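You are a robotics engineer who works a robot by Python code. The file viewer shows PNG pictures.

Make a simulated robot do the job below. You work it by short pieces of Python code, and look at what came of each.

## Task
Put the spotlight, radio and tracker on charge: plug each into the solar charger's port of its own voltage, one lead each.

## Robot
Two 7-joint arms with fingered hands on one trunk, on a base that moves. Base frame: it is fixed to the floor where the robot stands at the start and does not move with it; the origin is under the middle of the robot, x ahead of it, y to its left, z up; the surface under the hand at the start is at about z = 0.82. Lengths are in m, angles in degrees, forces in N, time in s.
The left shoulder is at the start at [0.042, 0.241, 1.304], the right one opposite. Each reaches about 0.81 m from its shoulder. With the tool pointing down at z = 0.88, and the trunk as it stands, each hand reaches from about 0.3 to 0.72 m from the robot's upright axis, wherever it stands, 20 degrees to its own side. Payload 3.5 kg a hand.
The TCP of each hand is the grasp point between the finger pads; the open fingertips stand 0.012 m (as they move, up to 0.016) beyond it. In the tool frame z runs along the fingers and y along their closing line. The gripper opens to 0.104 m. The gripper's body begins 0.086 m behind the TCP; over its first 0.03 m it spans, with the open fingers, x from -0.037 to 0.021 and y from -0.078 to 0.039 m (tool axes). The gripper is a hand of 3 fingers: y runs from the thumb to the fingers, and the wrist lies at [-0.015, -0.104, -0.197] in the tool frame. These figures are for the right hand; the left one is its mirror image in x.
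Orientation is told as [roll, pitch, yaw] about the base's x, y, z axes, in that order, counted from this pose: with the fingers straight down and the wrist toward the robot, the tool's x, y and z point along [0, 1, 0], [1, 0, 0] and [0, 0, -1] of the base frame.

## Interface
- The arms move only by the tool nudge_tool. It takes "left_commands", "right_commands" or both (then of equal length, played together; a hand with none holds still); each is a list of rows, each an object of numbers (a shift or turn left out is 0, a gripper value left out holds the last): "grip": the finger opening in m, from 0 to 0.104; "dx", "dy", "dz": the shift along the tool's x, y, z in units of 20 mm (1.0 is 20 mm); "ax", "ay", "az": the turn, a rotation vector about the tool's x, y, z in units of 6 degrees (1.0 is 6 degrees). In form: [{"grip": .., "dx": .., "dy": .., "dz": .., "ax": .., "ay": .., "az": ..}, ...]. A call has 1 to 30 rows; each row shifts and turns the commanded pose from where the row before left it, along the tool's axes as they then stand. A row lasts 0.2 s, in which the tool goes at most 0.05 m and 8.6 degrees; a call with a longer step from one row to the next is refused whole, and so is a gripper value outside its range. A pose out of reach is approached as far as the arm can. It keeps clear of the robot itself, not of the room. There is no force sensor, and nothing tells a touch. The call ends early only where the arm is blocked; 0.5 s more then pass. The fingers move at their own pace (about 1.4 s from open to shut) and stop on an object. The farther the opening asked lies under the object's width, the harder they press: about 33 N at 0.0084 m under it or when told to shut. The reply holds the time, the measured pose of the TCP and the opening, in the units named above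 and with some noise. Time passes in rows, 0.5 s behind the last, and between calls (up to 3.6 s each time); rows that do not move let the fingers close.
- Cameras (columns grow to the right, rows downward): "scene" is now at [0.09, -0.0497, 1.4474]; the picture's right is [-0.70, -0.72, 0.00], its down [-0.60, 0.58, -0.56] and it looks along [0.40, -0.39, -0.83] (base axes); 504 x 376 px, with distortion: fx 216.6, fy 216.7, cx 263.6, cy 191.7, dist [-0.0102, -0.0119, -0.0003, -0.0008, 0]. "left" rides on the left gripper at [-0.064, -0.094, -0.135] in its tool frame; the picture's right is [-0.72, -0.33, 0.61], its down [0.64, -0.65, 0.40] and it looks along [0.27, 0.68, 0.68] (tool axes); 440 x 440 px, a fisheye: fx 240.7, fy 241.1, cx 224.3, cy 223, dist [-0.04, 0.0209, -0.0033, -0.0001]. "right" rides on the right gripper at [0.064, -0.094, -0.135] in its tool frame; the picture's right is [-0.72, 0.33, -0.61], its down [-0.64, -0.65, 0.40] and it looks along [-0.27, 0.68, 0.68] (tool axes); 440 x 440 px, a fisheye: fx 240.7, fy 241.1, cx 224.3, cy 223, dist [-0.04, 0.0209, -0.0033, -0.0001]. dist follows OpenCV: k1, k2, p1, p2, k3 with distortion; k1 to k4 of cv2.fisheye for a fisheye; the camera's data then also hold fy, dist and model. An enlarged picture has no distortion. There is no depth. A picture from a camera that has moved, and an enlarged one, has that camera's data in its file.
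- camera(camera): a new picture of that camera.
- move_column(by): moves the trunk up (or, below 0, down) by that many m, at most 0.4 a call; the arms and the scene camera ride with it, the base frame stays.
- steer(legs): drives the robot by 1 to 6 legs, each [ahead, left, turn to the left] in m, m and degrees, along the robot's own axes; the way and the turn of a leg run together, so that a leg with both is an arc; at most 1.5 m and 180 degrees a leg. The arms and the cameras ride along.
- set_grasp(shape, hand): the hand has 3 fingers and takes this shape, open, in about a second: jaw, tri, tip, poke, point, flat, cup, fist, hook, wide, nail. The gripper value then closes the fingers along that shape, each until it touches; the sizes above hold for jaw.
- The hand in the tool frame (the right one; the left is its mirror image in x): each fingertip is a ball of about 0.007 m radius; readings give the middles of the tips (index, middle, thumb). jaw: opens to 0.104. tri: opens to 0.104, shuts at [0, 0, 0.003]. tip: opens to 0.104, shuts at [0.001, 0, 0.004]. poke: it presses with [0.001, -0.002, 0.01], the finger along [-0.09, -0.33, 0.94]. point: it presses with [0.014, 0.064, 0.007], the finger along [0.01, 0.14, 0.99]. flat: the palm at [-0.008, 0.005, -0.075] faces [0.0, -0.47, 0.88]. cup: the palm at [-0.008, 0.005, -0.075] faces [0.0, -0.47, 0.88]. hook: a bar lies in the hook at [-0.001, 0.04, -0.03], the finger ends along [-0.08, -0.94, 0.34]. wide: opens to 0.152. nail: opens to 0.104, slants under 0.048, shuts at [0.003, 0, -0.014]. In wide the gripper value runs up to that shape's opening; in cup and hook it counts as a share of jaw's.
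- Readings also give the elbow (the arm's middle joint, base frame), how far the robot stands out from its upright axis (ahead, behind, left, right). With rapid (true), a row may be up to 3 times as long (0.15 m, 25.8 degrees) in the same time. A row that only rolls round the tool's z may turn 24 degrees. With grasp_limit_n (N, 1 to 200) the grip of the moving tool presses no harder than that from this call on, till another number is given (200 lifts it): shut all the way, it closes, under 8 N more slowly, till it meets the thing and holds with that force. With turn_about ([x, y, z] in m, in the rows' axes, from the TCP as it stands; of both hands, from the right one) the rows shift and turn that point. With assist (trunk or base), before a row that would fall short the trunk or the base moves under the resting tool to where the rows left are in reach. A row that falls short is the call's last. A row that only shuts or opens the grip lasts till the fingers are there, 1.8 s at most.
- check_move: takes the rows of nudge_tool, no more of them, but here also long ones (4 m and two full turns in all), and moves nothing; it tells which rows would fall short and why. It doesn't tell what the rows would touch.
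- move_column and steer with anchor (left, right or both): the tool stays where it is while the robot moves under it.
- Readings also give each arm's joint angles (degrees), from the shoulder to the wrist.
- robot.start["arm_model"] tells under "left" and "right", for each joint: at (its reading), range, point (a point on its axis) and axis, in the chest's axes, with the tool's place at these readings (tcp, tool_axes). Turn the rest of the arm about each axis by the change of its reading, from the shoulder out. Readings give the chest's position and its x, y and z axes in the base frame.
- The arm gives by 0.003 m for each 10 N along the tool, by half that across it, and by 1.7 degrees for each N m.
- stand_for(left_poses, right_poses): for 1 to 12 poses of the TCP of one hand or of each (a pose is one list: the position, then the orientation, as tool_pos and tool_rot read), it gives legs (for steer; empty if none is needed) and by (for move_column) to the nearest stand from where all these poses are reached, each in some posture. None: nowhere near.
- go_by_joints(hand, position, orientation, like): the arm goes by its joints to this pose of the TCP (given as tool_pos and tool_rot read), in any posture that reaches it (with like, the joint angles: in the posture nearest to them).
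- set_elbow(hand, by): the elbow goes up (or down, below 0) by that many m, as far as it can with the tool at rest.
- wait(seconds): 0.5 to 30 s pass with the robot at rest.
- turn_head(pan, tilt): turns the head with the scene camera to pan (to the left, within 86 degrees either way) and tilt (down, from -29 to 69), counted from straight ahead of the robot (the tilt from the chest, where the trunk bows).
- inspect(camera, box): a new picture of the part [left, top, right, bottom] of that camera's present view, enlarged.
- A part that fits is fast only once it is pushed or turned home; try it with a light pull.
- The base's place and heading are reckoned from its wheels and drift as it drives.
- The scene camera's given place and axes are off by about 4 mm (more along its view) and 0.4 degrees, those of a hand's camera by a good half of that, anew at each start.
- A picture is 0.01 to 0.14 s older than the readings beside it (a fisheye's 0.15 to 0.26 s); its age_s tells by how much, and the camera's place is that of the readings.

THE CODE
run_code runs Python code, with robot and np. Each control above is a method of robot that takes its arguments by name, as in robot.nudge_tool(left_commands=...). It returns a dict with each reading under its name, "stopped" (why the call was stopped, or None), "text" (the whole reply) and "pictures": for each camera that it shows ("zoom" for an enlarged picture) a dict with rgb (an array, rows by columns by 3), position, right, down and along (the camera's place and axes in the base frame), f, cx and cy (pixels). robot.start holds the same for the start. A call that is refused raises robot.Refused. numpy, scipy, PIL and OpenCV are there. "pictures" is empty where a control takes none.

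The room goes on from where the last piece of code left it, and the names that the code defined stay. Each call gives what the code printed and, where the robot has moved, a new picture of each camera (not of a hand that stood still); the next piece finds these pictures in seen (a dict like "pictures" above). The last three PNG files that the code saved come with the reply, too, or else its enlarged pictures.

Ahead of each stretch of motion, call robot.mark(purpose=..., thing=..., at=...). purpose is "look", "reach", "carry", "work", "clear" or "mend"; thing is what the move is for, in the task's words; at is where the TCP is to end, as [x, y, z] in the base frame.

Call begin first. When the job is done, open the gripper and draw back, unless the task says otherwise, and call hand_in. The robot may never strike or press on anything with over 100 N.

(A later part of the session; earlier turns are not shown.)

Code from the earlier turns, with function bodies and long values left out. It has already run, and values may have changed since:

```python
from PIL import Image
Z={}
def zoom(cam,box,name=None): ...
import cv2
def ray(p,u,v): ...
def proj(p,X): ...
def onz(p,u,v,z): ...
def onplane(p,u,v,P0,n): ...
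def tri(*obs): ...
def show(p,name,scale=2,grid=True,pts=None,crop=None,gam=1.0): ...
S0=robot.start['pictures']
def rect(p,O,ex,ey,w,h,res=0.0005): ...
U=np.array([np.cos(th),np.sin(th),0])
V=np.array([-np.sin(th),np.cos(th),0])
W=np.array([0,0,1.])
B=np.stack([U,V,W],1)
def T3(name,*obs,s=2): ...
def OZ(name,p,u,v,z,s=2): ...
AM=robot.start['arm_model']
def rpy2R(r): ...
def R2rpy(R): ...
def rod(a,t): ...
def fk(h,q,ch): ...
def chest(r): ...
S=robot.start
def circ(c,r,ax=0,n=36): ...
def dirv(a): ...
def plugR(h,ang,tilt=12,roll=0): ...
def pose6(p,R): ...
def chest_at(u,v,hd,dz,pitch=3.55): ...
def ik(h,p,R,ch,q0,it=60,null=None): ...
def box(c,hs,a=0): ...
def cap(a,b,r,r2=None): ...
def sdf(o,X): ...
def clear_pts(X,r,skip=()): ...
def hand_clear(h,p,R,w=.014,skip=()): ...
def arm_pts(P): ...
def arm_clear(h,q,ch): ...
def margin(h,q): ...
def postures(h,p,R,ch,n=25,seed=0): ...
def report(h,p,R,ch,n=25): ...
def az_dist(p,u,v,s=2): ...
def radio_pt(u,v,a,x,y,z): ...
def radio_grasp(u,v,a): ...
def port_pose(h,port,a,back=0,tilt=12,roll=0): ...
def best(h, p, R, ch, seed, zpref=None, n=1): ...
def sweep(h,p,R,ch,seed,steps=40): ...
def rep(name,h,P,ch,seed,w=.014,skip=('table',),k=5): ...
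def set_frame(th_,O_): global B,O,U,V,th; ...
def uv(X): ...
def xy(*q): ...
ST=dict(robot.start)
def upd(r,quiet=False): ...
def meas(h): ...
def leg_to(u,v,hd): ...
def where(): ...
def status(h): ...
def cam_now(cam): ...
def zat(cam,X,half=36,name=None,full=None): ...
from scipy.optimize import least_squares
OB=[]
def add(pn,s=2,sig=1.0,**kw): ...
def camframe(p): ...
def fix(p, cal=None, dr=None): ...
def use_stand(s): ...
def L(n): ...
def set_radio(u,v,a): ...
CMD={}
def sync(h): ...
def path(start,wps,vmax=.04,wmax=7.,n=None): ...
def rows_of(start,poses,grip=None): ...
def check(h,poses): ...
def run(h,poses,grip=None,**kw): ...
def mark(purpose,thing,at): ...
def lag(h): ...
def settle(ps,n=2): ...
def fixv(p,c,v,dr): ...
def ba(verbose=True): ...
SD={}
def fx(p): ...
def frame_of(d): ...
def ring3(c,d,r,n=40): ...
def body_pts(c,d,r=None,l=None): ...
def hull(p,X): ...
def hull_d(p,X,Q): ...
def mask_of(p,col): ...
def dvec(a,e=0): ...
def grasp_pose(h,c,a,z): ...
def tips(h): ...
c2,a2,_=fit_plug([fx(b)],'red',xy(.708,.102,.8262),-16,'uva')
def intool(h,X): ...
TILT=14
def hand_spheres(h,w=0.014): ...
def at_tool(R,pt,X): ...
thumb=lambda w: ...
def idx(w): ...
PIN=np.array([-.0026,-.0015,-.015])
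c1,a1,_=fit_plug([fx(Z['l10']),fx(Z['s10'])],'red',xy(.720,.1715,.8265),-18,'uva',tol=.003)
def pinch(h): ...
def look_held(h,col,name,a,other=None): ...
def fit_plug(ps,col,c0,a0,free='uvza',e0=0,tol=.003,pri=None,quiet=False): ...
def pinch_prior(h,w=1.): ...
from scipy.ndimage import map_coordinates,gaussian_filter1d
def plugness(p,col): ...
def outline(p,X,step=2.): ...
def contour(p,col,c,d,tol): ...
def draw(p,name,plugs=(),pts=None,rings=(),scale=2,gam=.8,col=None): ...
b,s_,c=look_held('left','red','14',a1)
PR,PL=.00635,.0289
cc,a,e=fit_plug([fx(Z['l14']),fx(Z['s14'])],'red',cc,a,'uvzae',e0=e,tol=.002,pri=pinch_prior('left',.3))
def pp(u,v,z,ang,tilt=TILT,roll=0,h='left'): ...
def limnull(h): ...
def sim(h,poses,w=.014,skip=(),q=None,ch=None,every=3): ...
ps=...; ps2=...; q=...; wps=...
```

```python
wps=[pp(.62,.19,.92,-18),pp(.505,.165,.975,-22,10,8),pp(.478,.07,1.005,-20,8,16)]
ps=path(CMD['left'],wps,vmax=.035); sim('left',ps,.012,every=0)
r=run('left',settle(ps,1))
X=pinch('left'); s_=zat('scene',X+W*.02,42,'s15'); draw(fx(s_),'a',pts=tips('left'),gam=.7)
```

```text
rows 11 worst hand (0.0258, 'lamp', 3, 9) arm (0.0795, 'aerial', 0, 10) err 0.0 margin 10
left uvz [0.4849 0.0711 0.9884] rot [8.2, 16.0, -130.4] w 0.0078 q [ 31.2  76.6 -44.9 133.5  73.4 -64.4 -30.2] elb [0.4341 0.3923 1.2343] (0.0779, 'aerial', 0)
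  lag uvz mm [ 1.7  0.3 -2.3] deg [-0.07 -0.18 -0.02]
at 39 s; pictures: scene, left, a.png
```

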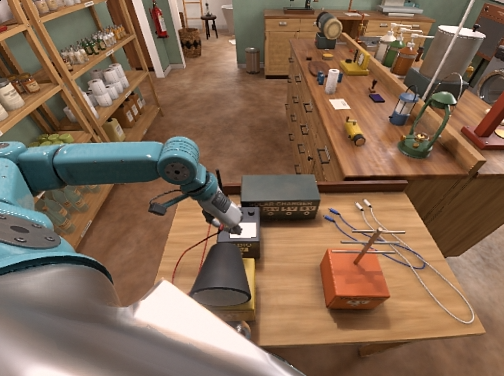

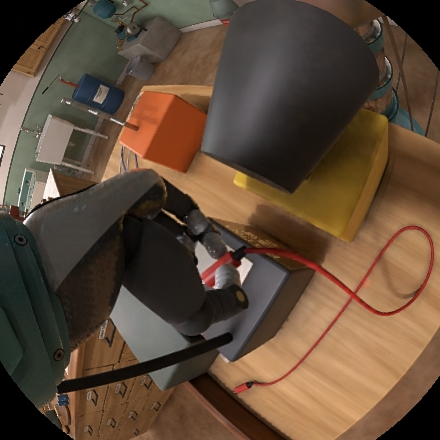

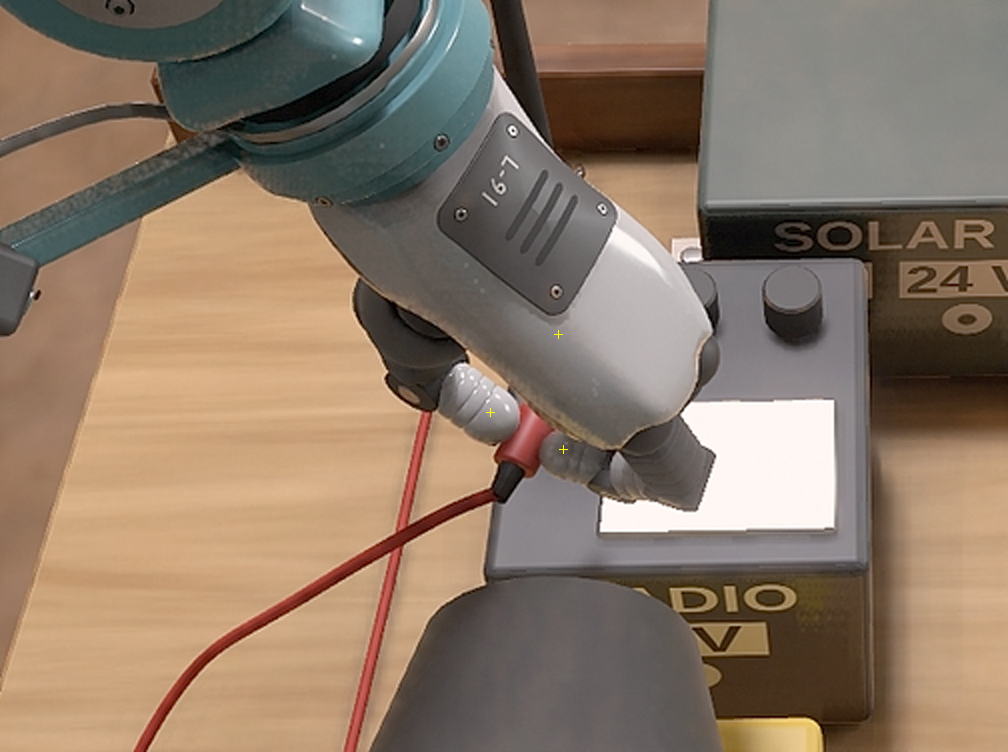

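```python
qs=sweep('left',*CMD['left'],chest(ST),ST['left_joint angles'])
wps=[pp(.478,-.04,.975,-12,8,22),pp(.50,-.12,.925,-3,7,22),pp(.555,-.175,.895,0,7,20),pp(.592,-.187,.868,0,7,18)]
ps=path(CMD['left'],wps,vmax=.03)
for zt_ in (1.235,1.28,1.32):
    q=min(qs,key=lambda q:abs(fk('left',q,chest(ST))[2][3][2]-zt_)+.0005*np.abs(q-ST['left_joint angles']).max()); print(zt_,q.round(0),uv(fk('left',q,chest(ST))[2][3]))
    sim('left',ps,.012,q=q,every=4)
b=zat('left',xy(.45,.13,.88),90,'l15'); draw(fx(b),'a',gam=.8)
```

```text
1.235 [ 32.  76. -45. 134.  74. -65. -30.] [0.4343 0.3921 1.2328]
0 [0.483 0.061 0.989] [ 33.  73. -45. 133.  72. -68. -28.] e 0.0 elb [0.44 0.38 1.22] (0.0292, 'lamp', 3) (0.0762, 'aerial', 0)
4 [ 0.484 -0.05   0.955] [ 43.  42. -55. 119.  53. -87. -12.] e 0.0 elb [0.47 0.25 1.13] (0.0377, 'radio', 8) (0.0488, 'aerial', 3)
8 [ 0.523 -0.143  0.898] [ 47.  25. -58.  90.  45. -80. -12.] e 0.0 elb [0.46 0.16 1.11] (0.0486, 'trk', 3) (0.0317, 'aerial', 5)
12 [ 0.596 -0.184  0.854] [ 53.  14. -56.  58.  49. -65. -28.] e 0.0 elb [0.46 0.1  1.12] (0.001, 'charger', 12) (0.0274, 'aerial', 5)
rows 13 worst hand (0.001, 'charger', 12, 12) arm (0.0261, 'aerial', 5, 10) err 0.0 margin 11
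1.28 [ 80.  80. -97. 134.  76. -55. -27.] [0.4503 0.3864 1.2804]
0 [0.483 0.061 0.989] [ 80.  77. -97. 133.  74. -56. -23.] e 0.0 elb [0.46 0.38 1.28] (0.0292, 'lamp', 3) (0.0762, 'aerial', 0)
4 [ 0.484 -0.05   0.955] [ 78.  49. -97. 119.  63. -64.   3.] e 0.0 elb [0.52 0.24 1.24] (0.0377, 'radio', 8) (0.0604, 'aerial', 3)
8 [ 0.523 -0.143  0.898] [ 73.  30. -96.  90.  64. -59.   4.] e 0.0 elb [0.51 0.15 1.2 ] (0.0486, 'trk', 3) (0.0258, 'aerial', 5)
12 [ 0.596 -0.184  0.854] [ 69.  18. -92.  58.  75. -49. -18.] e 0.0 elb [0.49 0.1  1.18] (0.001, 'charger', 12) (0.017, 'aerial', 5)
rows 13 worst hand (0.001, 'charger', 12, 12) arm (0.0169, 'aerial', 5, 11) err 0.0 margin 11
1.32 [ 117.   76. -138.  134.   77.  -46.  -24.] [0.4616 0.3741 1.3197]
0 [0.483 0.061 0.989] [ 112.   74. -133.  133.   76.  -47.  -20.] e 0.0 elb [0.47 0.36 1.32] (0.0292, 'lamp', 3) (0.0762, 'aerial', 0)
4 [ 0.484 -0.05   0.955] [  98.   44. -122.  119.   67.  -49.   11.] e 0.0 elb [0.53 0.22 1.31] (0.0377, 'radio', 8) (0.0744, 'aerial', 2)
8 [ 0.523 -0.143  0.898] [  88.   26. -118.   90.   74.  -45.   10.] e 0.0 elb [0.52 0.12 1.26] (0.0486, 'trk', 3) (0.0556, 'aerial', 4)
12 [ 0.596 -0.184  0.854] [  78.   17. -112.   58.   90.  -40.  -17.] e 0.0 elb [0.5  0.08 1.21] (0.001, 'charger', 12) (0.0339, 'aerial', 5)
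rows 13 worst hand (0.001, 'charger', 12, 12) arm (0.0339, 'aerial', 5, 12) err 0.0 margin 11
at 39 s; pictures: a.png
```

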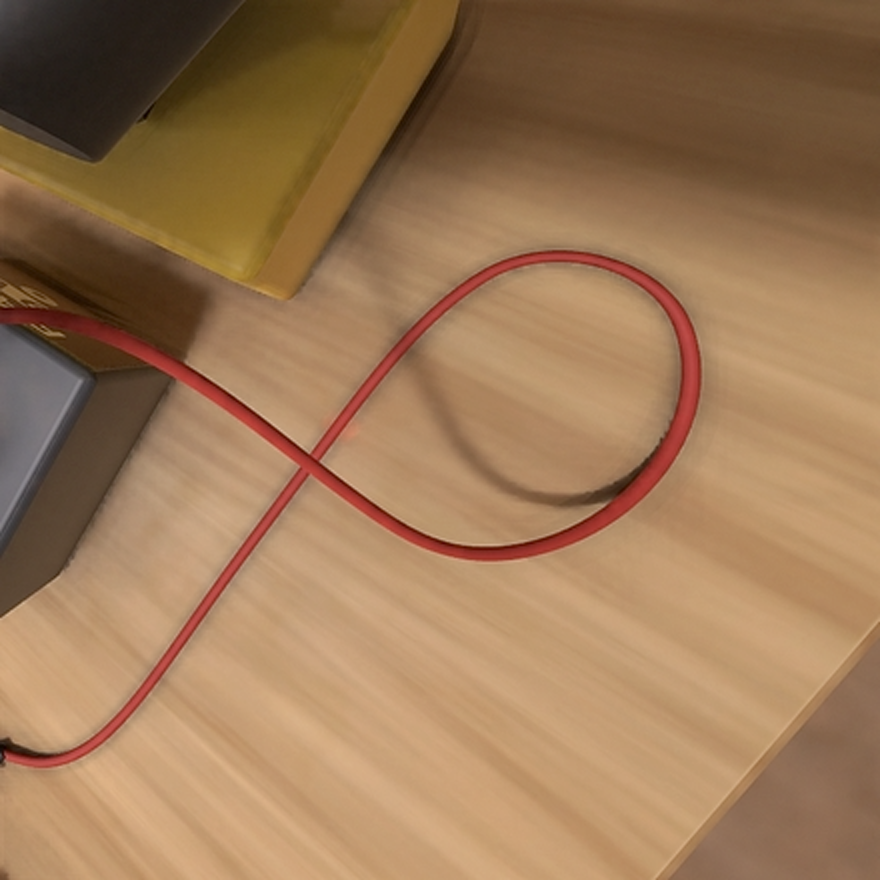

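```python
CAMT={}
for h in('left','right'):
    f=S0[h]; p,R=np.array(S[h+'_tool_pos']),rpy2R(S[h+'_tool_rot']); CAMT[h]=dict(f,position=R.T@(f['position']-p),right=R.T@f['right'],down=R.T@f['down'],along=R.T@f['along'])
HP=np.array([(0,210),(30,210),(60,195),(120,172),(157,168),(175,185),(205,212),(226,238),(243,248),(238,268),(249,298),(238,316),(212,322),(200,335),(178,333),(148,305),(122,283),(108,315),(70,340),(66,385),(40,410),(0,440)],np.float32)
def vis(h,P,X):
    p,R=P; q=proj(CAMT[h],(X-p)@R); qq=q.copy()
    if h=='right': qq[0]=448.6-qq[0]
    return q.round(0),round(-cv2.pointPolygonTest(HP,(float(qq[0]),float(qq[1])),True),0)
for P in [pp(.50,-.12,.925,-3,7,22),pp(.53,-.16,.91,0,7,22),pp(.555,-.187,.895,0,7,22),pp(.56,-.195,.90,0,7,22),pp(.57,-.187,.89,0,7,22),pp(.57,-.20,.89,0,7,22),pp(.57,-.21,.88,0,7,22)]:
    print(uv(P[0]).round(3),[vis('left',P,xy(L(n))) for n in('p9','p5','p24')])
```

```text
[ 0.505 -0.116  0.911] [(array([159., 278.]), -28.0), (array([187., 320.]), -14.0), (array([219., 363.]), 34.0)]
[ 0.534 -0.156  0.896] [(array([180., 288.]), -34.0), (array([212., 337.]), 10.0), (array([247., 385.]), 68.0)]
[ 0.559 -0.183  0.881] [(array([198., 300.]), -26.0), (array([236., 355.]), 37.0), (array([275., 405.]), 96.0)]
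[ 0.564 -0.191  0.886] [(array([210., 303.]), -19.0), (array([248., 357.]), 42.0), (array([286., 406.]), 102.0)]
[ 0.574 -0.183  0.876] [(array([205., 292.]), -31.0), (array([246., 350.]), 35.0), (array([287., 402.]), 99.0)]
[ 0.574 -0.196  0.876] [(array([213., 304.]), -17.0), (array([254., 362.]), 48.0), (array([295., 412.]), 111.0)]
[ 0.574 -0.206  0.866] [(array([213., 316.]), -5.0), (array([256., 376.]), 62.0), (array([297., 426.]), 125.0)]
at 39 s; pictures: none, as the robot has not moved
```

```python
wps=[pp(.476,-.04,.975,-12,8,22),pp(.49,-.115,.925,-3,7,22),pp(.53,-.16,.895,0,7,22)]
ps=path(CMD['left'],wps,vmax=.03); sim('left',ps,.012,every=0)
r=run('left',settle(ps,2))
f=cam_now('left')
b=zat('left',xy(.615,-.10,.868),55,'l16',f); draw(fx(b),'a',rings=[(xy(L(n)),U,.0095) for n in('p9','p5','p24')],gam=.6)
X=pinch('left'); s_=zat('scene',xy(.56,-.15,.89),36,'s16'); draw(fx(s_),'b',pts=tips('left'),rings=[(xy(L(n)),U,.0095) for n in('p9','p5','p24')],gam=.7)
```

```text
rows 11 worst hand (0.0288, 'lamp', 3, 0) arm (0.0322, 'aerial', 5, 10) err 0.0 margin 11
left uvz [ 0.5343 -0.1553  0.8769] rot [7.0, 22.0, -110.5] w 0.0073 q [ 47.9  21.2 -58.8  81.8  44.1 -76.6 -13.3] elb [0.4565 0.1384 1.1069] (0.0327, 'lamp', 5)
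  lag uvz mm [-0.1  0.6 -4. ] deg [ 0.   -0.   -0.07]
at 42 s; pictures: scene, left, a.png, b.png
```

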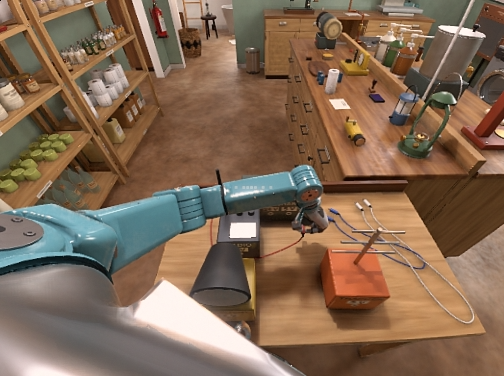

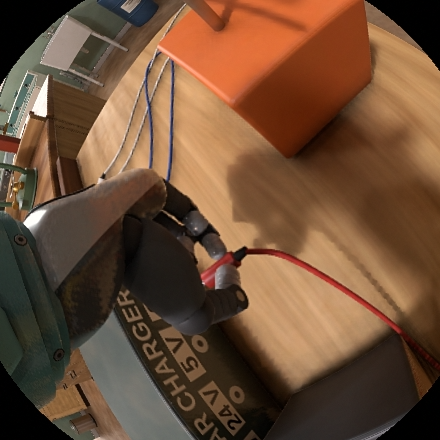

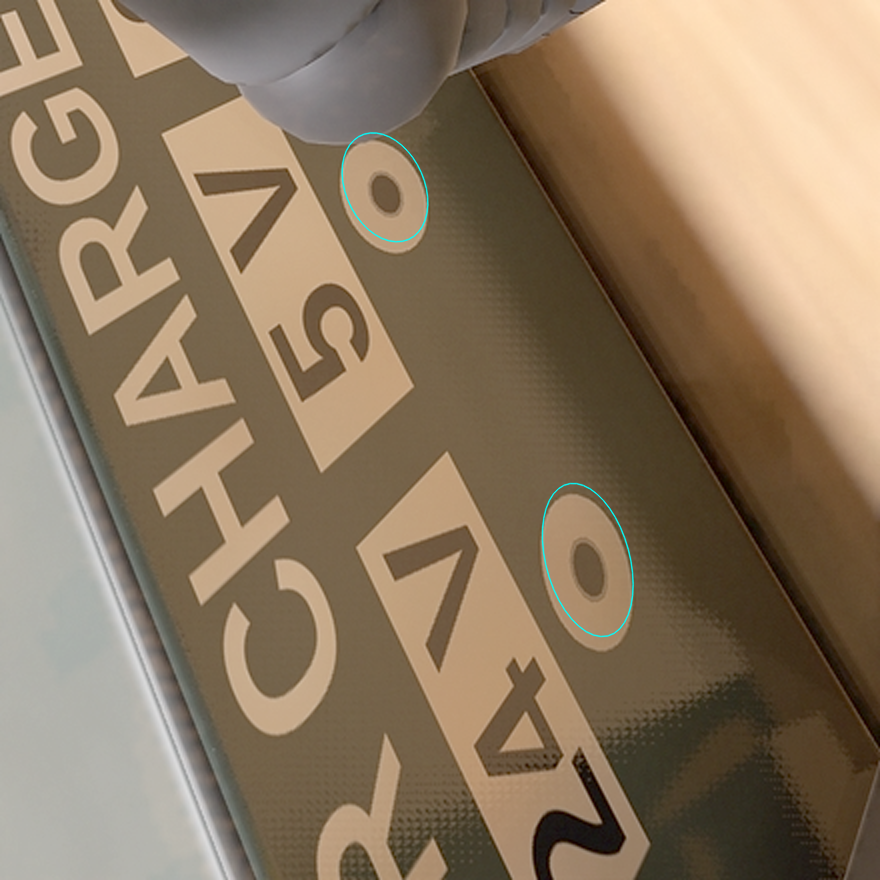

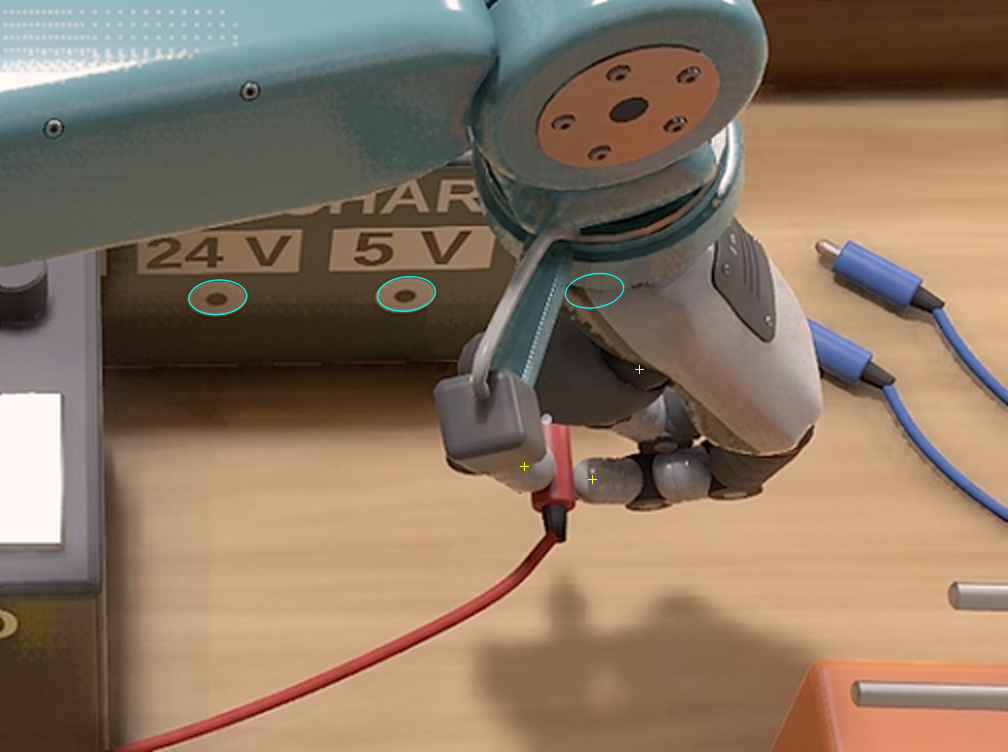

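```python
RR=.0097
def fit_ring(p,c,n,tol=.003,quiet=False):
    q=fx(p); e1,e2=frame_of(n); g=p['rgb'].astype(float).mean(2); c=np.array(c,float); r=RR
    for t in (tol,.0012,.0006):
        a=np.linspace(0,2*np.pi,90,endpoint=False); D=np.cos(a)[:,None]*e1+np.sin(a)[:,None]*e2; o=np.arange(r-t-.0008,r+t+.0008,.00005)
        P=proj(q,(c+D[:,None]*o[None,:,None]).reshape(-1,3)).reshape(len(a),len(o),2); v=map_coordinates(g,[P[...,1],P[...,0]],order=1,mode='nearest')
        e=-gaussian_filter1d(v,4,axis=1,order=1); e[:,:14]=0; e[:,-14:]=0; k=e.argmax(1); s=e.max(1); ok=s>.35*np.median(s); X=np.stack([np.cos(a),np.sin(a)],1)*o[k][:,None]
        f=least_squares(lambda y:np.linalg.norm(X[ok]*1000-y[:2],axis=1)-y[2],[0,0,r*1000],loss='cauchy',f_scale=t*200); c=c+(f.x[0]*e1+f.x[1]*e2)/1000; r=f.x[2]/1000
    if not quiet: print('ring',uv(c),'r',round(r*1000,2),'mad',np.median(np.abs(f.fun)).round(3),ok.sum())
    return c,r,proj(q,c)
def add_ring(pn,name,c=None,n=None,sig=.6,tol=.003):
    p=Z[pn]; c,r,px=fit_ring(p,xy(L(name)) if c is None else c,U if n is None else n,tol)
    OB[:]=[o for o in OB if not(o[0] is p and o[1]==name)]; OB.append((p,name,px[0],px[1],sig))
for pn,ns in dict(l16=('p5','p24'),s16=('p5','p24'),s1_ch=('p5','p24','p9'),s_ch=('p5','p24','p9'),l_ch=('p5','p24','p9'),r_ch=('p5','p24','p9')).items():
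    for n in ns: add_ring(pn,n,tol=.002)
ba(); print([L(n) for n in('p24','p5','p9')],SD['p5'])
def held(h,col,name,guess,use_scene=True,w=.3,half=44):
    p,R=meas(h); c=p+R@guess[0]; d=R@guess[1]; a=np.degrees(np.arctan2(d@V,d@U)); e=np.degrees(np.arcsin(d[2]))
    b=zat(h,c,half,h[0]+name+'p'); s_=zat('scene',c+W*.005,32,'s'+name+'p')
    c1_,a1_,e1_=fit_plug([fx(b)],col,c,a,'uvzae',e0=e,tol=.002,pri=pinch_prior(h,w)); print('  hand only',intool(h,c1_),dvec(a1_,e1_)@R)
    if use_scene:
        c1_,a1_,e1_=fit_plug([fx(b),fx(s_)],col,c1_,a1_,'uvzae',e0=e1_,tol=.002,pri=pinch_prior(h,w)); print('  both',intool(h,c1_),dvec(a1_,e1_)@R)
    d=dvec(a1_,e1_); draw(fx(b),'a',[(c1_,d)],gam=.7,col=col); draw(fx(s_),'b',[(c1_,d)],gam=.7,col=col)
    return intool(h,c1_),d@R
HL=held('left','red','16',(np.array([.0016,-.0013,-.0093]),np.array([.992,.02,.12]))); print(ST['left_fingertips'])
```

```text
ring [ 0.6168 -0.1244  0.8634] r 9.62 mad 0.042 90
ring [ 0.6172 -0.0627  0.8636] r 9.55 mad 0.047 90
ring [ 0.6168 -0.1252  0.8614] r 9.6 mad 0.067 90
ring [ 0.6172 -0.0633  0.8614] r 9.57 mad 0.057 90
ring [ 0.6168 -0.1255  0.8621] r 9.57 mad 0.092 90
ring [ 0.6172 -0.0636  0.8621] r 9.56 mad 0.08 90
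ring [ 0.616  -0.1875  0.8626] r 9.58 mad 0.087 90
ring [ 0.6168 -0.1254  0.8625] r 9.61 mad 0.128 90
ring [ 0.6172 -0.0636  0.8626] r 9.52 mad 0.1 90
ring [ 0.616  -0.1872  0.8629] r 9.52 mad 0.108 90
ring [ 0.6168 -0.1257  0.8616] r 9.69 mad 0.23 90
ring [ 0.6172 -0.0636  0.8622] r 9.67 mad 0.25 90
ring [ 0.616  -0.1875  0.8621] r 9.59 mad 0.218 90
ring [ 0.6168 -0.1255  0.862 ] r 9.71 mad 0.14 90
ring [ 0.6172 -0.0638  0.8621] r 9.6 mad 0.155 90
ring [ 0.616  -0.1877  0.8624] r 9.62 mad 0.133 90
scene [-0.8 -2.1 -3.7] [ 0.22 -0.17 -0.42] sd [1.3 1.3 1.4]
left [-0.5 -0.6 -0.5] [0.02 0.02 0.1 ] sd [0.7 0.8 1.2]
right [-1.1  0.8 -0.3] [-0.03  0.16 -0.08] sd [1.1 1.  1.3]
{0: (array([0., 0.]), 0.0), 1: (array([-0.0021,  0.001 ]), 0.02)}
worst [(3.1, 'kR', 'right', 0.0), (2.8, 'kR', 'left', 4.7), (2.5, 'kL', 'left', 4.7), (2.4, 'kL', 'right', 0.0), (2.2, 'kL', 'scene', 0.0)]
[array([ 0.6173, -0.0633,  0.8639]), array([ 0.6169, -0.1251,  0.8638]), array([ 0.6163, -0.1871,  0.8638])] [0.0009 0.0008 0.0014]
plug {'u': 0.5367, 'v': -0.1575, 'z': 0.8874, 'a': -2.6596, 'e': 9.7668, 'r': 0.0063, 'l': 0.0289} n [178] mad mm 0.04
  hand only [ 0.0036 -0.0018 -0.0102] [ 0.9984 -0.0223 -0.0527]
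plug {'u': 0.5367, 'v': -0.1575, 'z': 0.8875, 'a': -3.3446, 'e': 7.2715, 'r': 0.0063, 'l': 0.0289} n [178, 72] mad mm 0.05
  both [ 0.0037 -0.0018 -0.0103] [ 0.9998  0.005  -0.0168]
[[-0.003, 0.0093, -0.0144], [0.0092, -0.0014, -0.0592], [-0.0028, -0.0133, -0.0138]]
at 42 s; pictures: a.png, b.png
```

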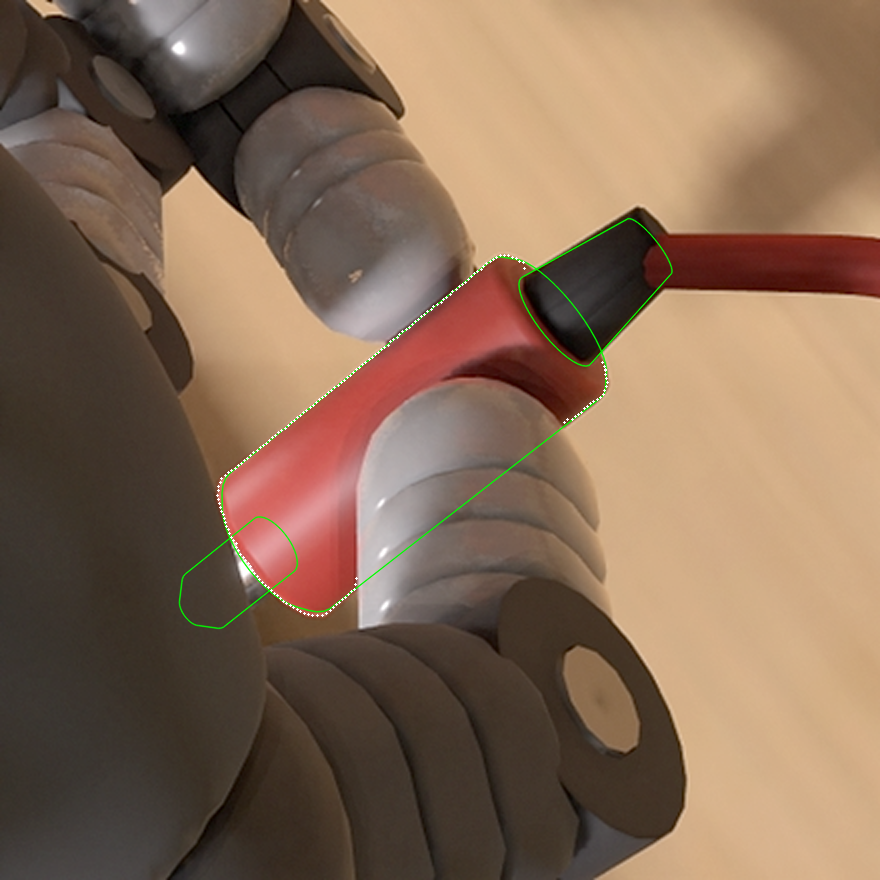

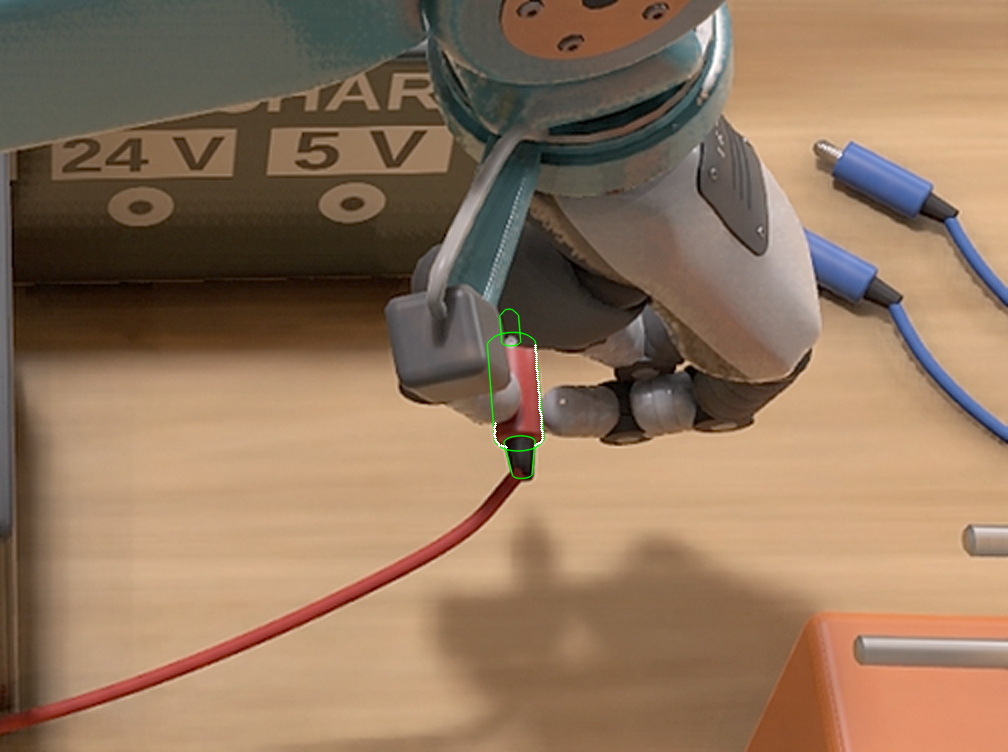

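```python
RR=.00957; PINL=.009
def tip_tool(H): return H[0]+H[1]*(PL/2+PINL)
def curbias(h): return meas(h)[0]-CMD[h][0]
Ri=plugR('left',2,5,20); print('plug dir uvz',(Ri@HL[1])@B)
T9=xy(L('p9'))
P=at_tool(Ri,tip_tool(HL),T9-U*.008-curbias('left'))
ps=path(CMD['left'],[(P[0]-U*.018+W*.003,Ri),P],vmax=.018); sim('left',ps,.012,every=0)
mark('carry','radio lead into the 9 V port',P[0])
r=run('left',settle(ps,2))
def port_from(pn,names,n=None):
    # the charger's row of ports, placed by this picture alone
    p=Z[pn]; q=fx(p); n=U if n is None else n; px=[];rs=[];cs=[]
    for k in names:
        c,r,x=fit_ring(p,xy(L(k)),n); px.append(x); rs.append(r); cs.append(c)
    sc=np.mean(rs)/RR; print(' scale by rings',round(sc,4),end=' ')
    if len(names)>1: sc=np.linalg.norm(cs[0]-cs[-1])/np.linalg.norm(L(names[0])-L(names[-1])); print('by spacing',round(sc,4),end=' ')
    cs2=[q['position']+(c-q['position'])/sc for c in cs]
    print('shift mm on plane',[((c-xy(L(k)))@B*1000).round(2) for c,k in zip(cs,names)],'scaled',[((c-xy(L(k)))@B*1000).round(2) for c,k in zip(cs2,names)])
    return cs,cs2
b=zat('left',xy(L('p5'))*.5+xy(L('p24'))*.5,60,'l17'); port_from('l17',('p5','p24'))
HL=held('left','red','17',HL); p,R=meas('left'); print('tip-port uvz mm',(p+R@tip_tool(HL)-T9)@B*1000)
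draw(fx(b),'c',rings=[(xy(L(n)),U,RR) for n in('p9','p5','p24')],gam=.6);
```

```text
plug dir uvz [ 0.9954 -0.0055  0.0959]
rows 6 worst hand (0.0109, 'charger', 12, 5) arm (0.0279, 'lamp', 6, 2) err 0.0 margin 36
left uvz [ 0.5835 -0.1855  0.8535] rot [5.0, 20.2, -108.5] w 0.0072 q [ 52.7  12.8 -56.4  57.7  48.  -67.6 -24.1] elb [0.4515 0.0868 1.1211] (0.0328, 'lamp', 8)
  lag uvz mm [ 1.3  0.3 -1.6] deg [ 0.2   0.01 -0.08]
ring [ 0.6169 -0.1264  0.8636] r 9.55 mad 0.043 90
ring [ 0.6173 -0.0652  0.864 ] r 9.46 mad 0.051 90
 scale by rings 0.993 by spacing 0.9906 shift mm on plane [array([ 0.  , -1.32, -0.18]), array([-0.  , -1.9 ,  0.08])] scaled [array([ 1.07, -1.16, -1.55]), array([ 1.07, -1.16, -1.28])]
plug {'u': 0.585, 'v': -0.1883, 'z': 0.8628, 'a': -1.1421, 'e': 24.3659, 'r': 0.0063, 'l': 0.0289} n [201] mad mm 0.05
  hand only [ 0.0022 -0.0006 -0.0095] [ 0.9414 -0.0967 -0.3232]
plug {'u': 0.5832, 'v': -0.1874, 'z': 0.8652, 'a': -2.5898, 'e': 20.3676, 'r': 0.0063, 'l': 0.0289} n [189, 88] mad mm 0.1
  both [ 0.0006 -0.0023 -0.0116] [ 0.9617 -0.0509 -0.2693]
tip-port uvz mm [-11.2103  -1.2784   9.5143]
at 43 s; pictures: scene, left, a.png, b.png, c.png
```

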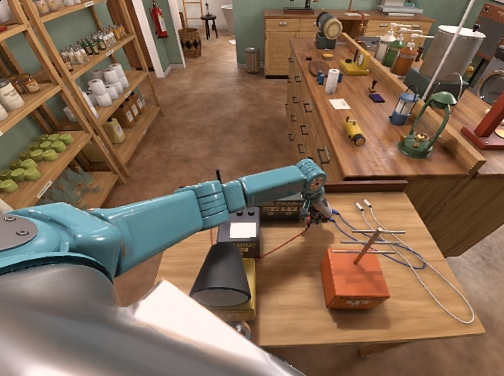

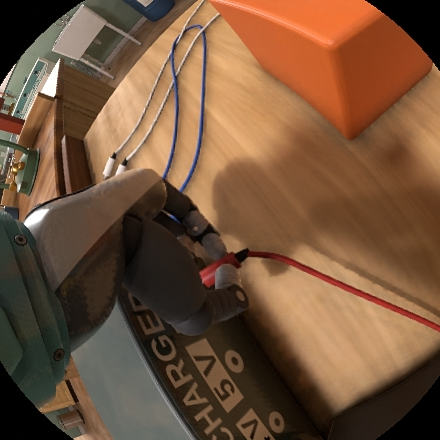

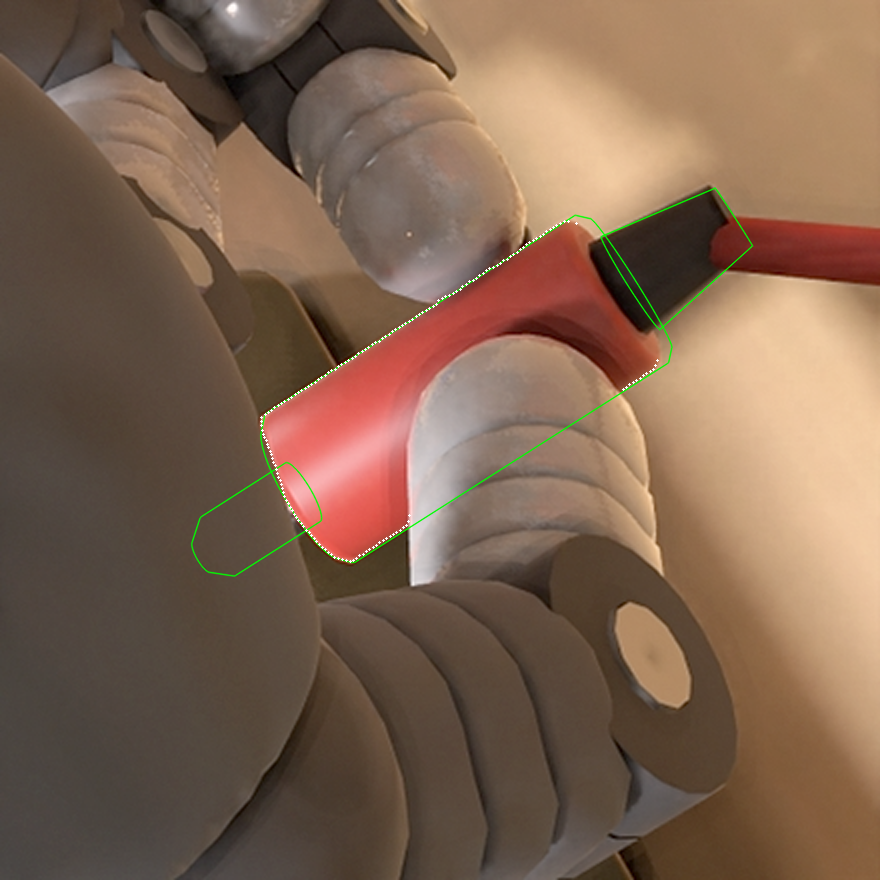

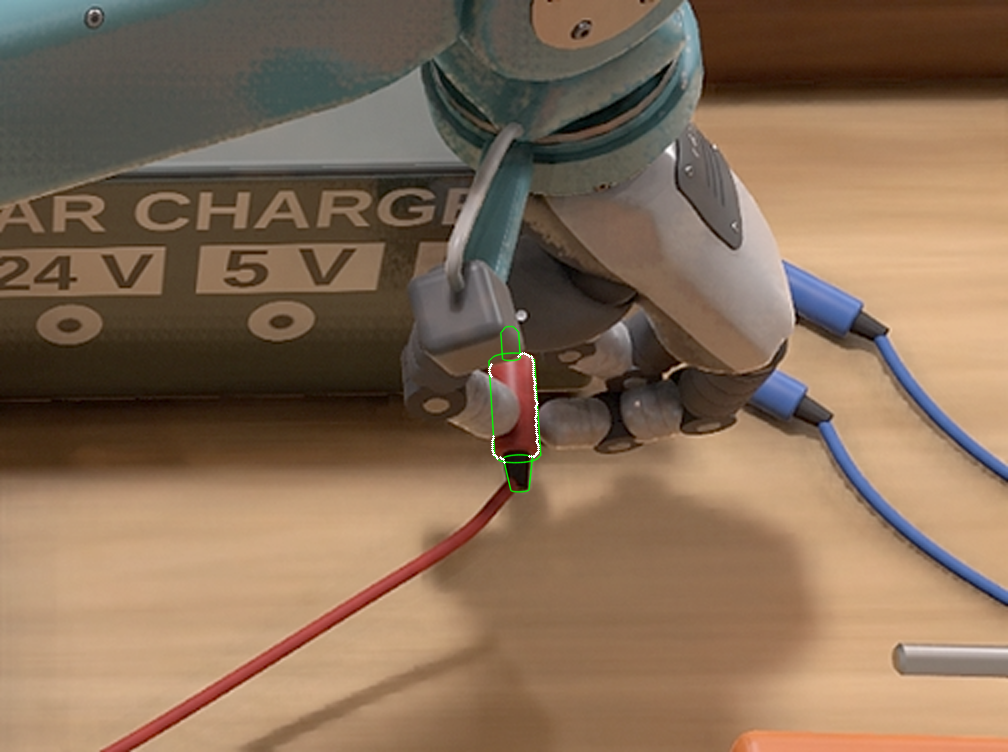

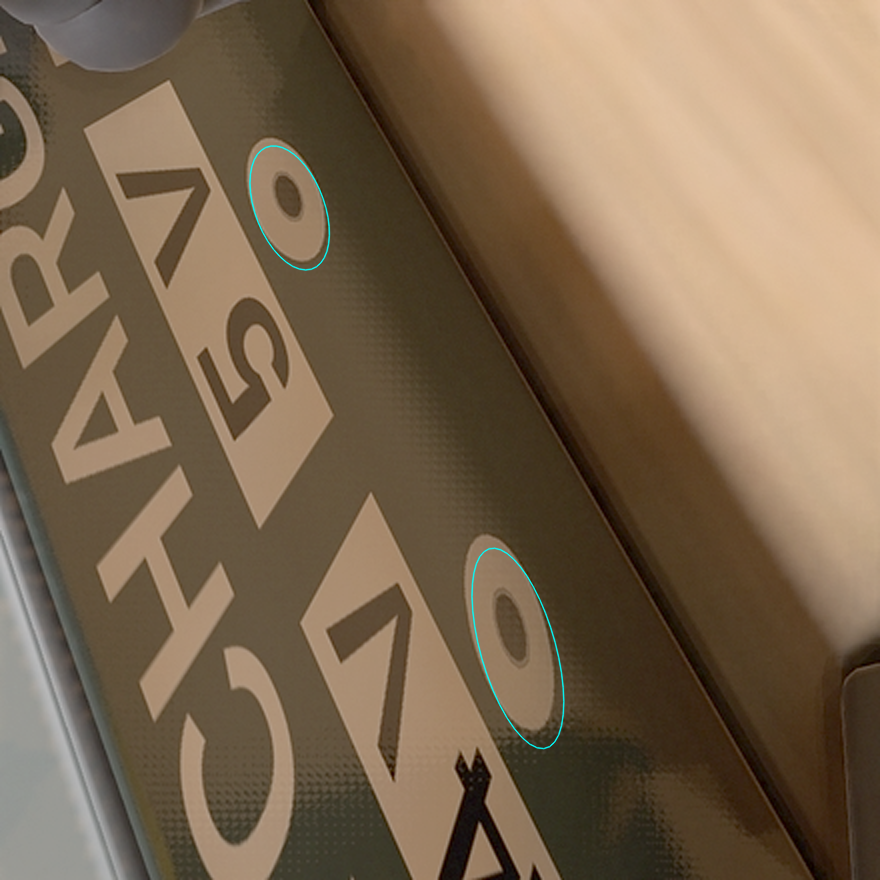

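```python
s_=zat('scene',xy(.55,.05,.83),60,'s17w'); draw(fx(s_),'a',gam=.7)
b=zat('left',xy(.47,-.02,.84),80,'l17w'); draw(fx(b),'b',gam=.7)
for roll in (0,8,14):
    rep('roll %d'%roll,'left',pp(.59,-.187,.868,0,16,roll),chest(ST),ST['left_joint angles'],w=.012,k=9)
```

```text
roll 0 hand (0.006, 'charger', 6)
     [ 26.  -2.  -7.  76.  22. -64. -59.] m 21.0 elb [0.34 0.09 1.04] (-0.066, 'lamp', 6)
     [ 27.   5. -17.  76.  28. -61. -51.] m 28.0 elb [0.36 0.12 1.04] (-0.052, 'lamp', 5)
     [ 30.  12. -27.  76.  33. -57. -44.] m 35.0 elb [0.39 0.14 1.05] (-0.0325, 'lamp', 5)
     [ 36.  20. -43.  76.  40. -51. -33.] m 43.0 elb [0.42 0.16 1.07] (0.0005, 'lamp', 5)
     [ 47.  28. -65.  76.  47. -41. -18.] m 51.0 elb [0.46 0.17 1.11] (0.0069, 'aerial', 4)
     [ 61.  31. -88.  76.  51. -31.  -4.] m 54.0 elb [0.49 0.17 1.16] (-0.0091, 'aerial', 4)
     [  73.   29. -109.   76.   50.  -22.   13.] m 38.0 elb [0.51 0.15 1.2 ] (-0.0086, 'aerial', 4)
     [  83.   25. -126.   76.   41.  -15.   35.] m 21.0 elb [0.52 0.12 1.23] (0.0073, 'aerial', 4)
     [  88.   21. -136.   76.   25.  -11.   60.] m 11.0 elb [0.52 0.1  1.25] (0.0213, 'aerial', 4)
     [  91.   17. -143.   76.    6.  -10.   84.] m 4.0 elb [0.51 0.09 1.26] (0.0321, 'aerial', 4)
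roll 8 hand (0.0067, 'charger', 6)
     [ 30.  -3.  -9.  73.  14. -69. -55.] m 20.0 elb [0.35 0.08 1.05] (-0.0628, 'lamp', 8)
     [ 29. -10.   0.  73.   7. -71. -63.] m 13.0 elb [0.33 0.05 1.05] (-0.0705, 'lamp', 8)
     [ 33.   6. -24.  73.  24. -66. -44.] m 29.0 elb [0.38 0.11 1.05] (-0.039, 'lamp', 6)
     [ 30. -20.  16.  73.  -3. -71. -75.] m 3.0 elb [0.31 0.02 1.06] (-0.0507, 'lamp', 8)
     [ 40.  17. -45.  73.  36. -58. -30.] m 40.0 elb [0.43 0.14 1.08] (0.004, 'lamp', 6)
     [ 49.  23. -62.  73.  44. -52. -20.] m 46.0 elb [0.46 0.15 1.11] (0.0172, 'aerial', 4)
     [ 58.  26. -79.  73.  51. -44. -11.] m 49.0 elb [0.48 0.15 1.14] (0.003, 'aerial', 5)
     [ 68.  26. -97.  73.  56. -37.  -2.] m 49.0 elb [0.5  0.14 1.18] (0.0, 'aerial', 5)
     [  78.   24. -114.   73.   61.  -28.    7.] m 33.0 elb [0.51 0.12 1.21] (0.0144, 'aerial', 5)
     [  86.   19. -130.   73.   63.  -20.   19.] m 17.0 elb [0.51 0.09 1.25] (0.0347, 'aerial', 4)
     [  92.   13. -143.   73.   59.  -12.   34.] m 4.0 elb [0.51 0.07 1.27] (0.055, 'aerial', 4)
roll 14 hand (0.0073, 'charger', 6)
     [ 33.  -5. -11.  69.   9. -73. -53.] m 18.0 elb [0.36 0.06 1.05] (-0.057, 'lamp', 8)
     [ 32. -11.  -1.  69.   2. -73. -61.] m 12.0 elb [0.34 0.04 1.06] (-0.0591, 'lamp', 8)
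     [ 36.   5. -26.  69.  20. -70. -42.] m 28.0 elb [0.39 0.09 1.06] (-0.0339, 'lamp', 6)
     [ 33. -21.  14.  69. -10. -73. -71.] m 2.0 elb [0.31 0.01 1.07] (-0.0387, 'lamp', 8)
     [ 44.  15. -47.  69.  34. -64. -29.] m 38.0 elb [0.43 0.12 1.09] (0.005, 'lamp', 6)
     [ 52.  20. -64.  69.  43. -57. -20.] m 43.0 elb [0.46 0.13 1.12] (0.0209, 'aerial', 5)
     [ 61.  23. -81.  69.  52. -50. -12.] m 46.0 elb [0.48 0.13 1.15] (0.0071, 'aerial', 5)
     [ 70.  23. -99.  69.  60. -42.  -5.] m 46.0 elb [0.5  0.12 1.19] (0.01, 'aerial', 5)
     [  80.   20. -116.   69.   68.  -34.    2.] m 31.0 elb [0.51 0.1  1.22] (0.0283, 'aerial', 5)
     [  88.   15. -133.   69.   76.  -24.    9.] m 14.0 elb [0.51 0.07 1.25] (0.0551, 'aerial', 5)
at 43 s; pictures: a.png, b.png
```

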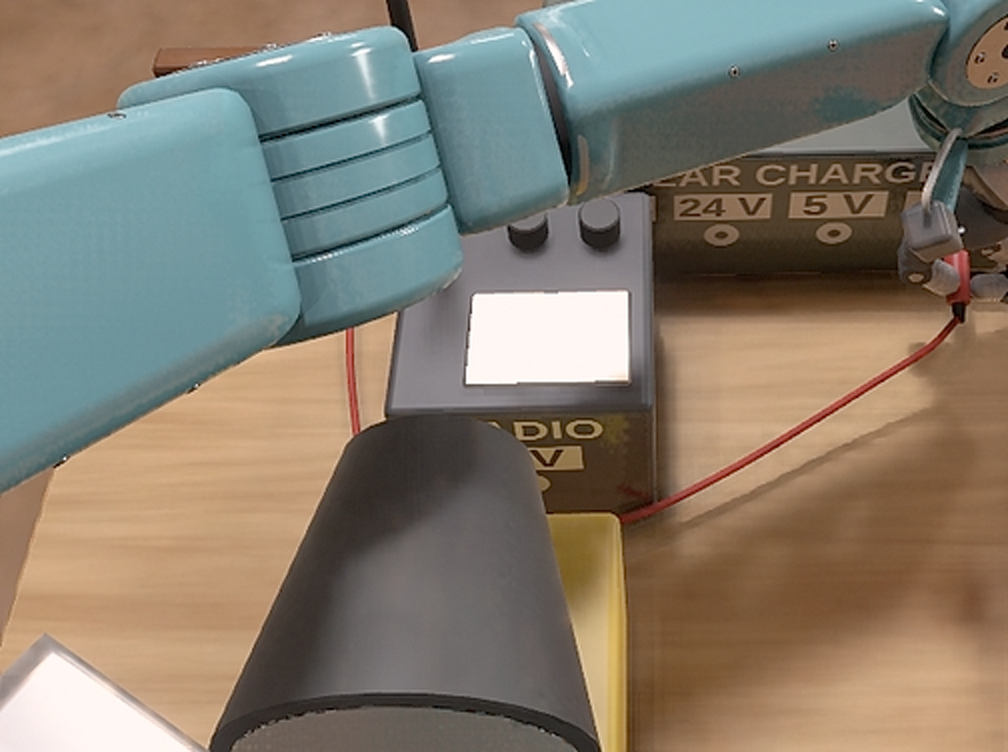

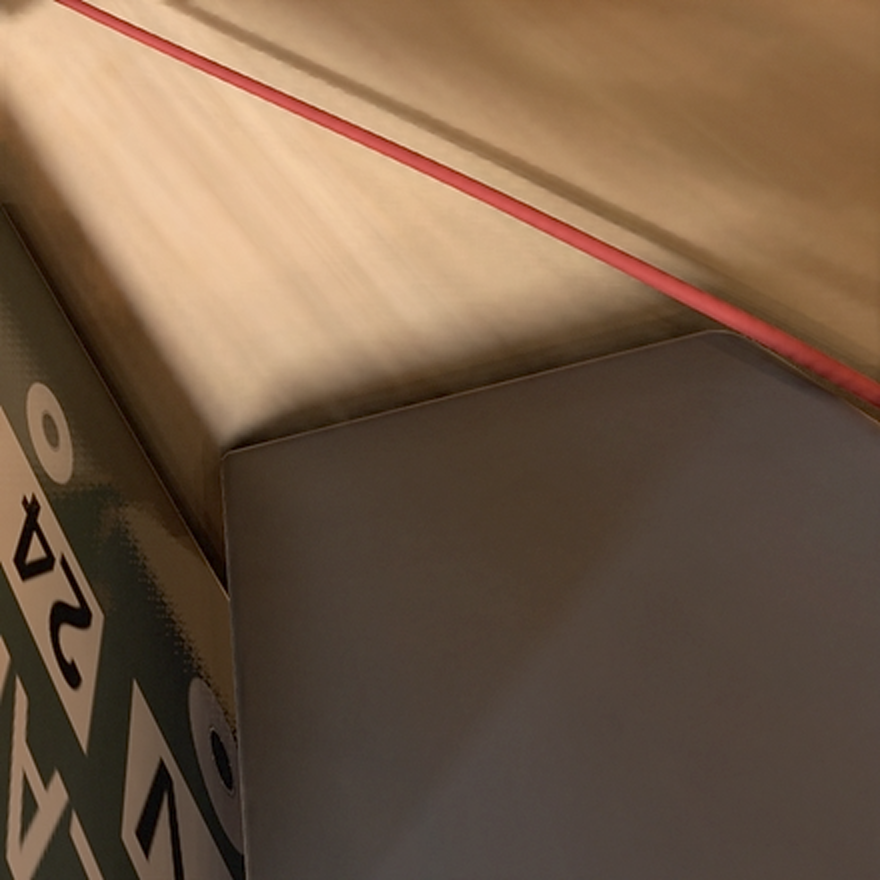

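```python
PIV=np.array([-.003,-.0015,-.0105])   # where the plug's axis passes the pinch
def piv_pose(h,X,ang,tilt,roll): return at_tool(plugR(h,ang,tilt,roll),PIV*([1,1,1] if h=='left' else [-1,1,1]),X-curbias(h))
wps=[piv_pose('left',xy(.578,-.218,.866),1,11,13),piv_pose('left',xy(.576,-.187,.864),1,16,8)]
ps=path(CMD['left'],wps[:1],vmax=.012)+path(wps[0],wps[1:],vmax=.012); sim('left',ps,.012,every=0)
r=run('left',settle(ps,2)); print(ST['left_fingertips'])
HL=held('left','red','18',(np.array([.002,-.0015,-.010]),np.array([.99,-.03,-.1]))); p,R=meas('left'); print('tip-port uvz mm',(p+R@tip_tool(HL)-T9)@B*1000)
```

```text
rows 10 worst hand (0.0119, 'charger', 12, 0) arm (0.0192, 'lamp', 5, 9) err 0.0 margin 36
left uvz [ 0.5832 -0.187   0.8531] rot [15.9, 8.3, -109.3] w 0.0072 q [ 43.9  21.6 -56.4  76.4  38.  -55.8 -19.2] elb [0.445  0.1481 1.0949] (0.0176, 'lamp', 5)
  lag uvz mm [ 2.7  0.4 -3.1] deg [0.3  0.1  0.14]
[[-0.003, 0.0093, -0.0144], [0.0087, -0.0018, -0.0586], [-0.0033, -0.0135, -0.0149]]
plug {'u': 0.5813, 'v': -0.1882, 'z': 0.8655, 'a': 0.4244, 'e': 35.1239, 'r': 0.0063, 'l': 0.0289} n [184] mad mm 0.06
  hand only [ 0.0015 -0.0006 -0.0125] [ 0.9429 -0.0732 -0.3249]
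plug {'u': 0.5815, 'v': -0.1884, 'z': 0.8653, 'a': 0.7857, 'e': 35.5746, 'r': 0.0063, 'l': 0.0289} n [192, 13] mad mm 0.08
  both [ 0.0017 -0.0004 -0.0122] [ 0.9401 -0.0792 -0.3315]
tip-port uvz mm [-15.7208  -1.0513  15.0733]
at 46 s; pictures: scene, left, a.png, b.png
```

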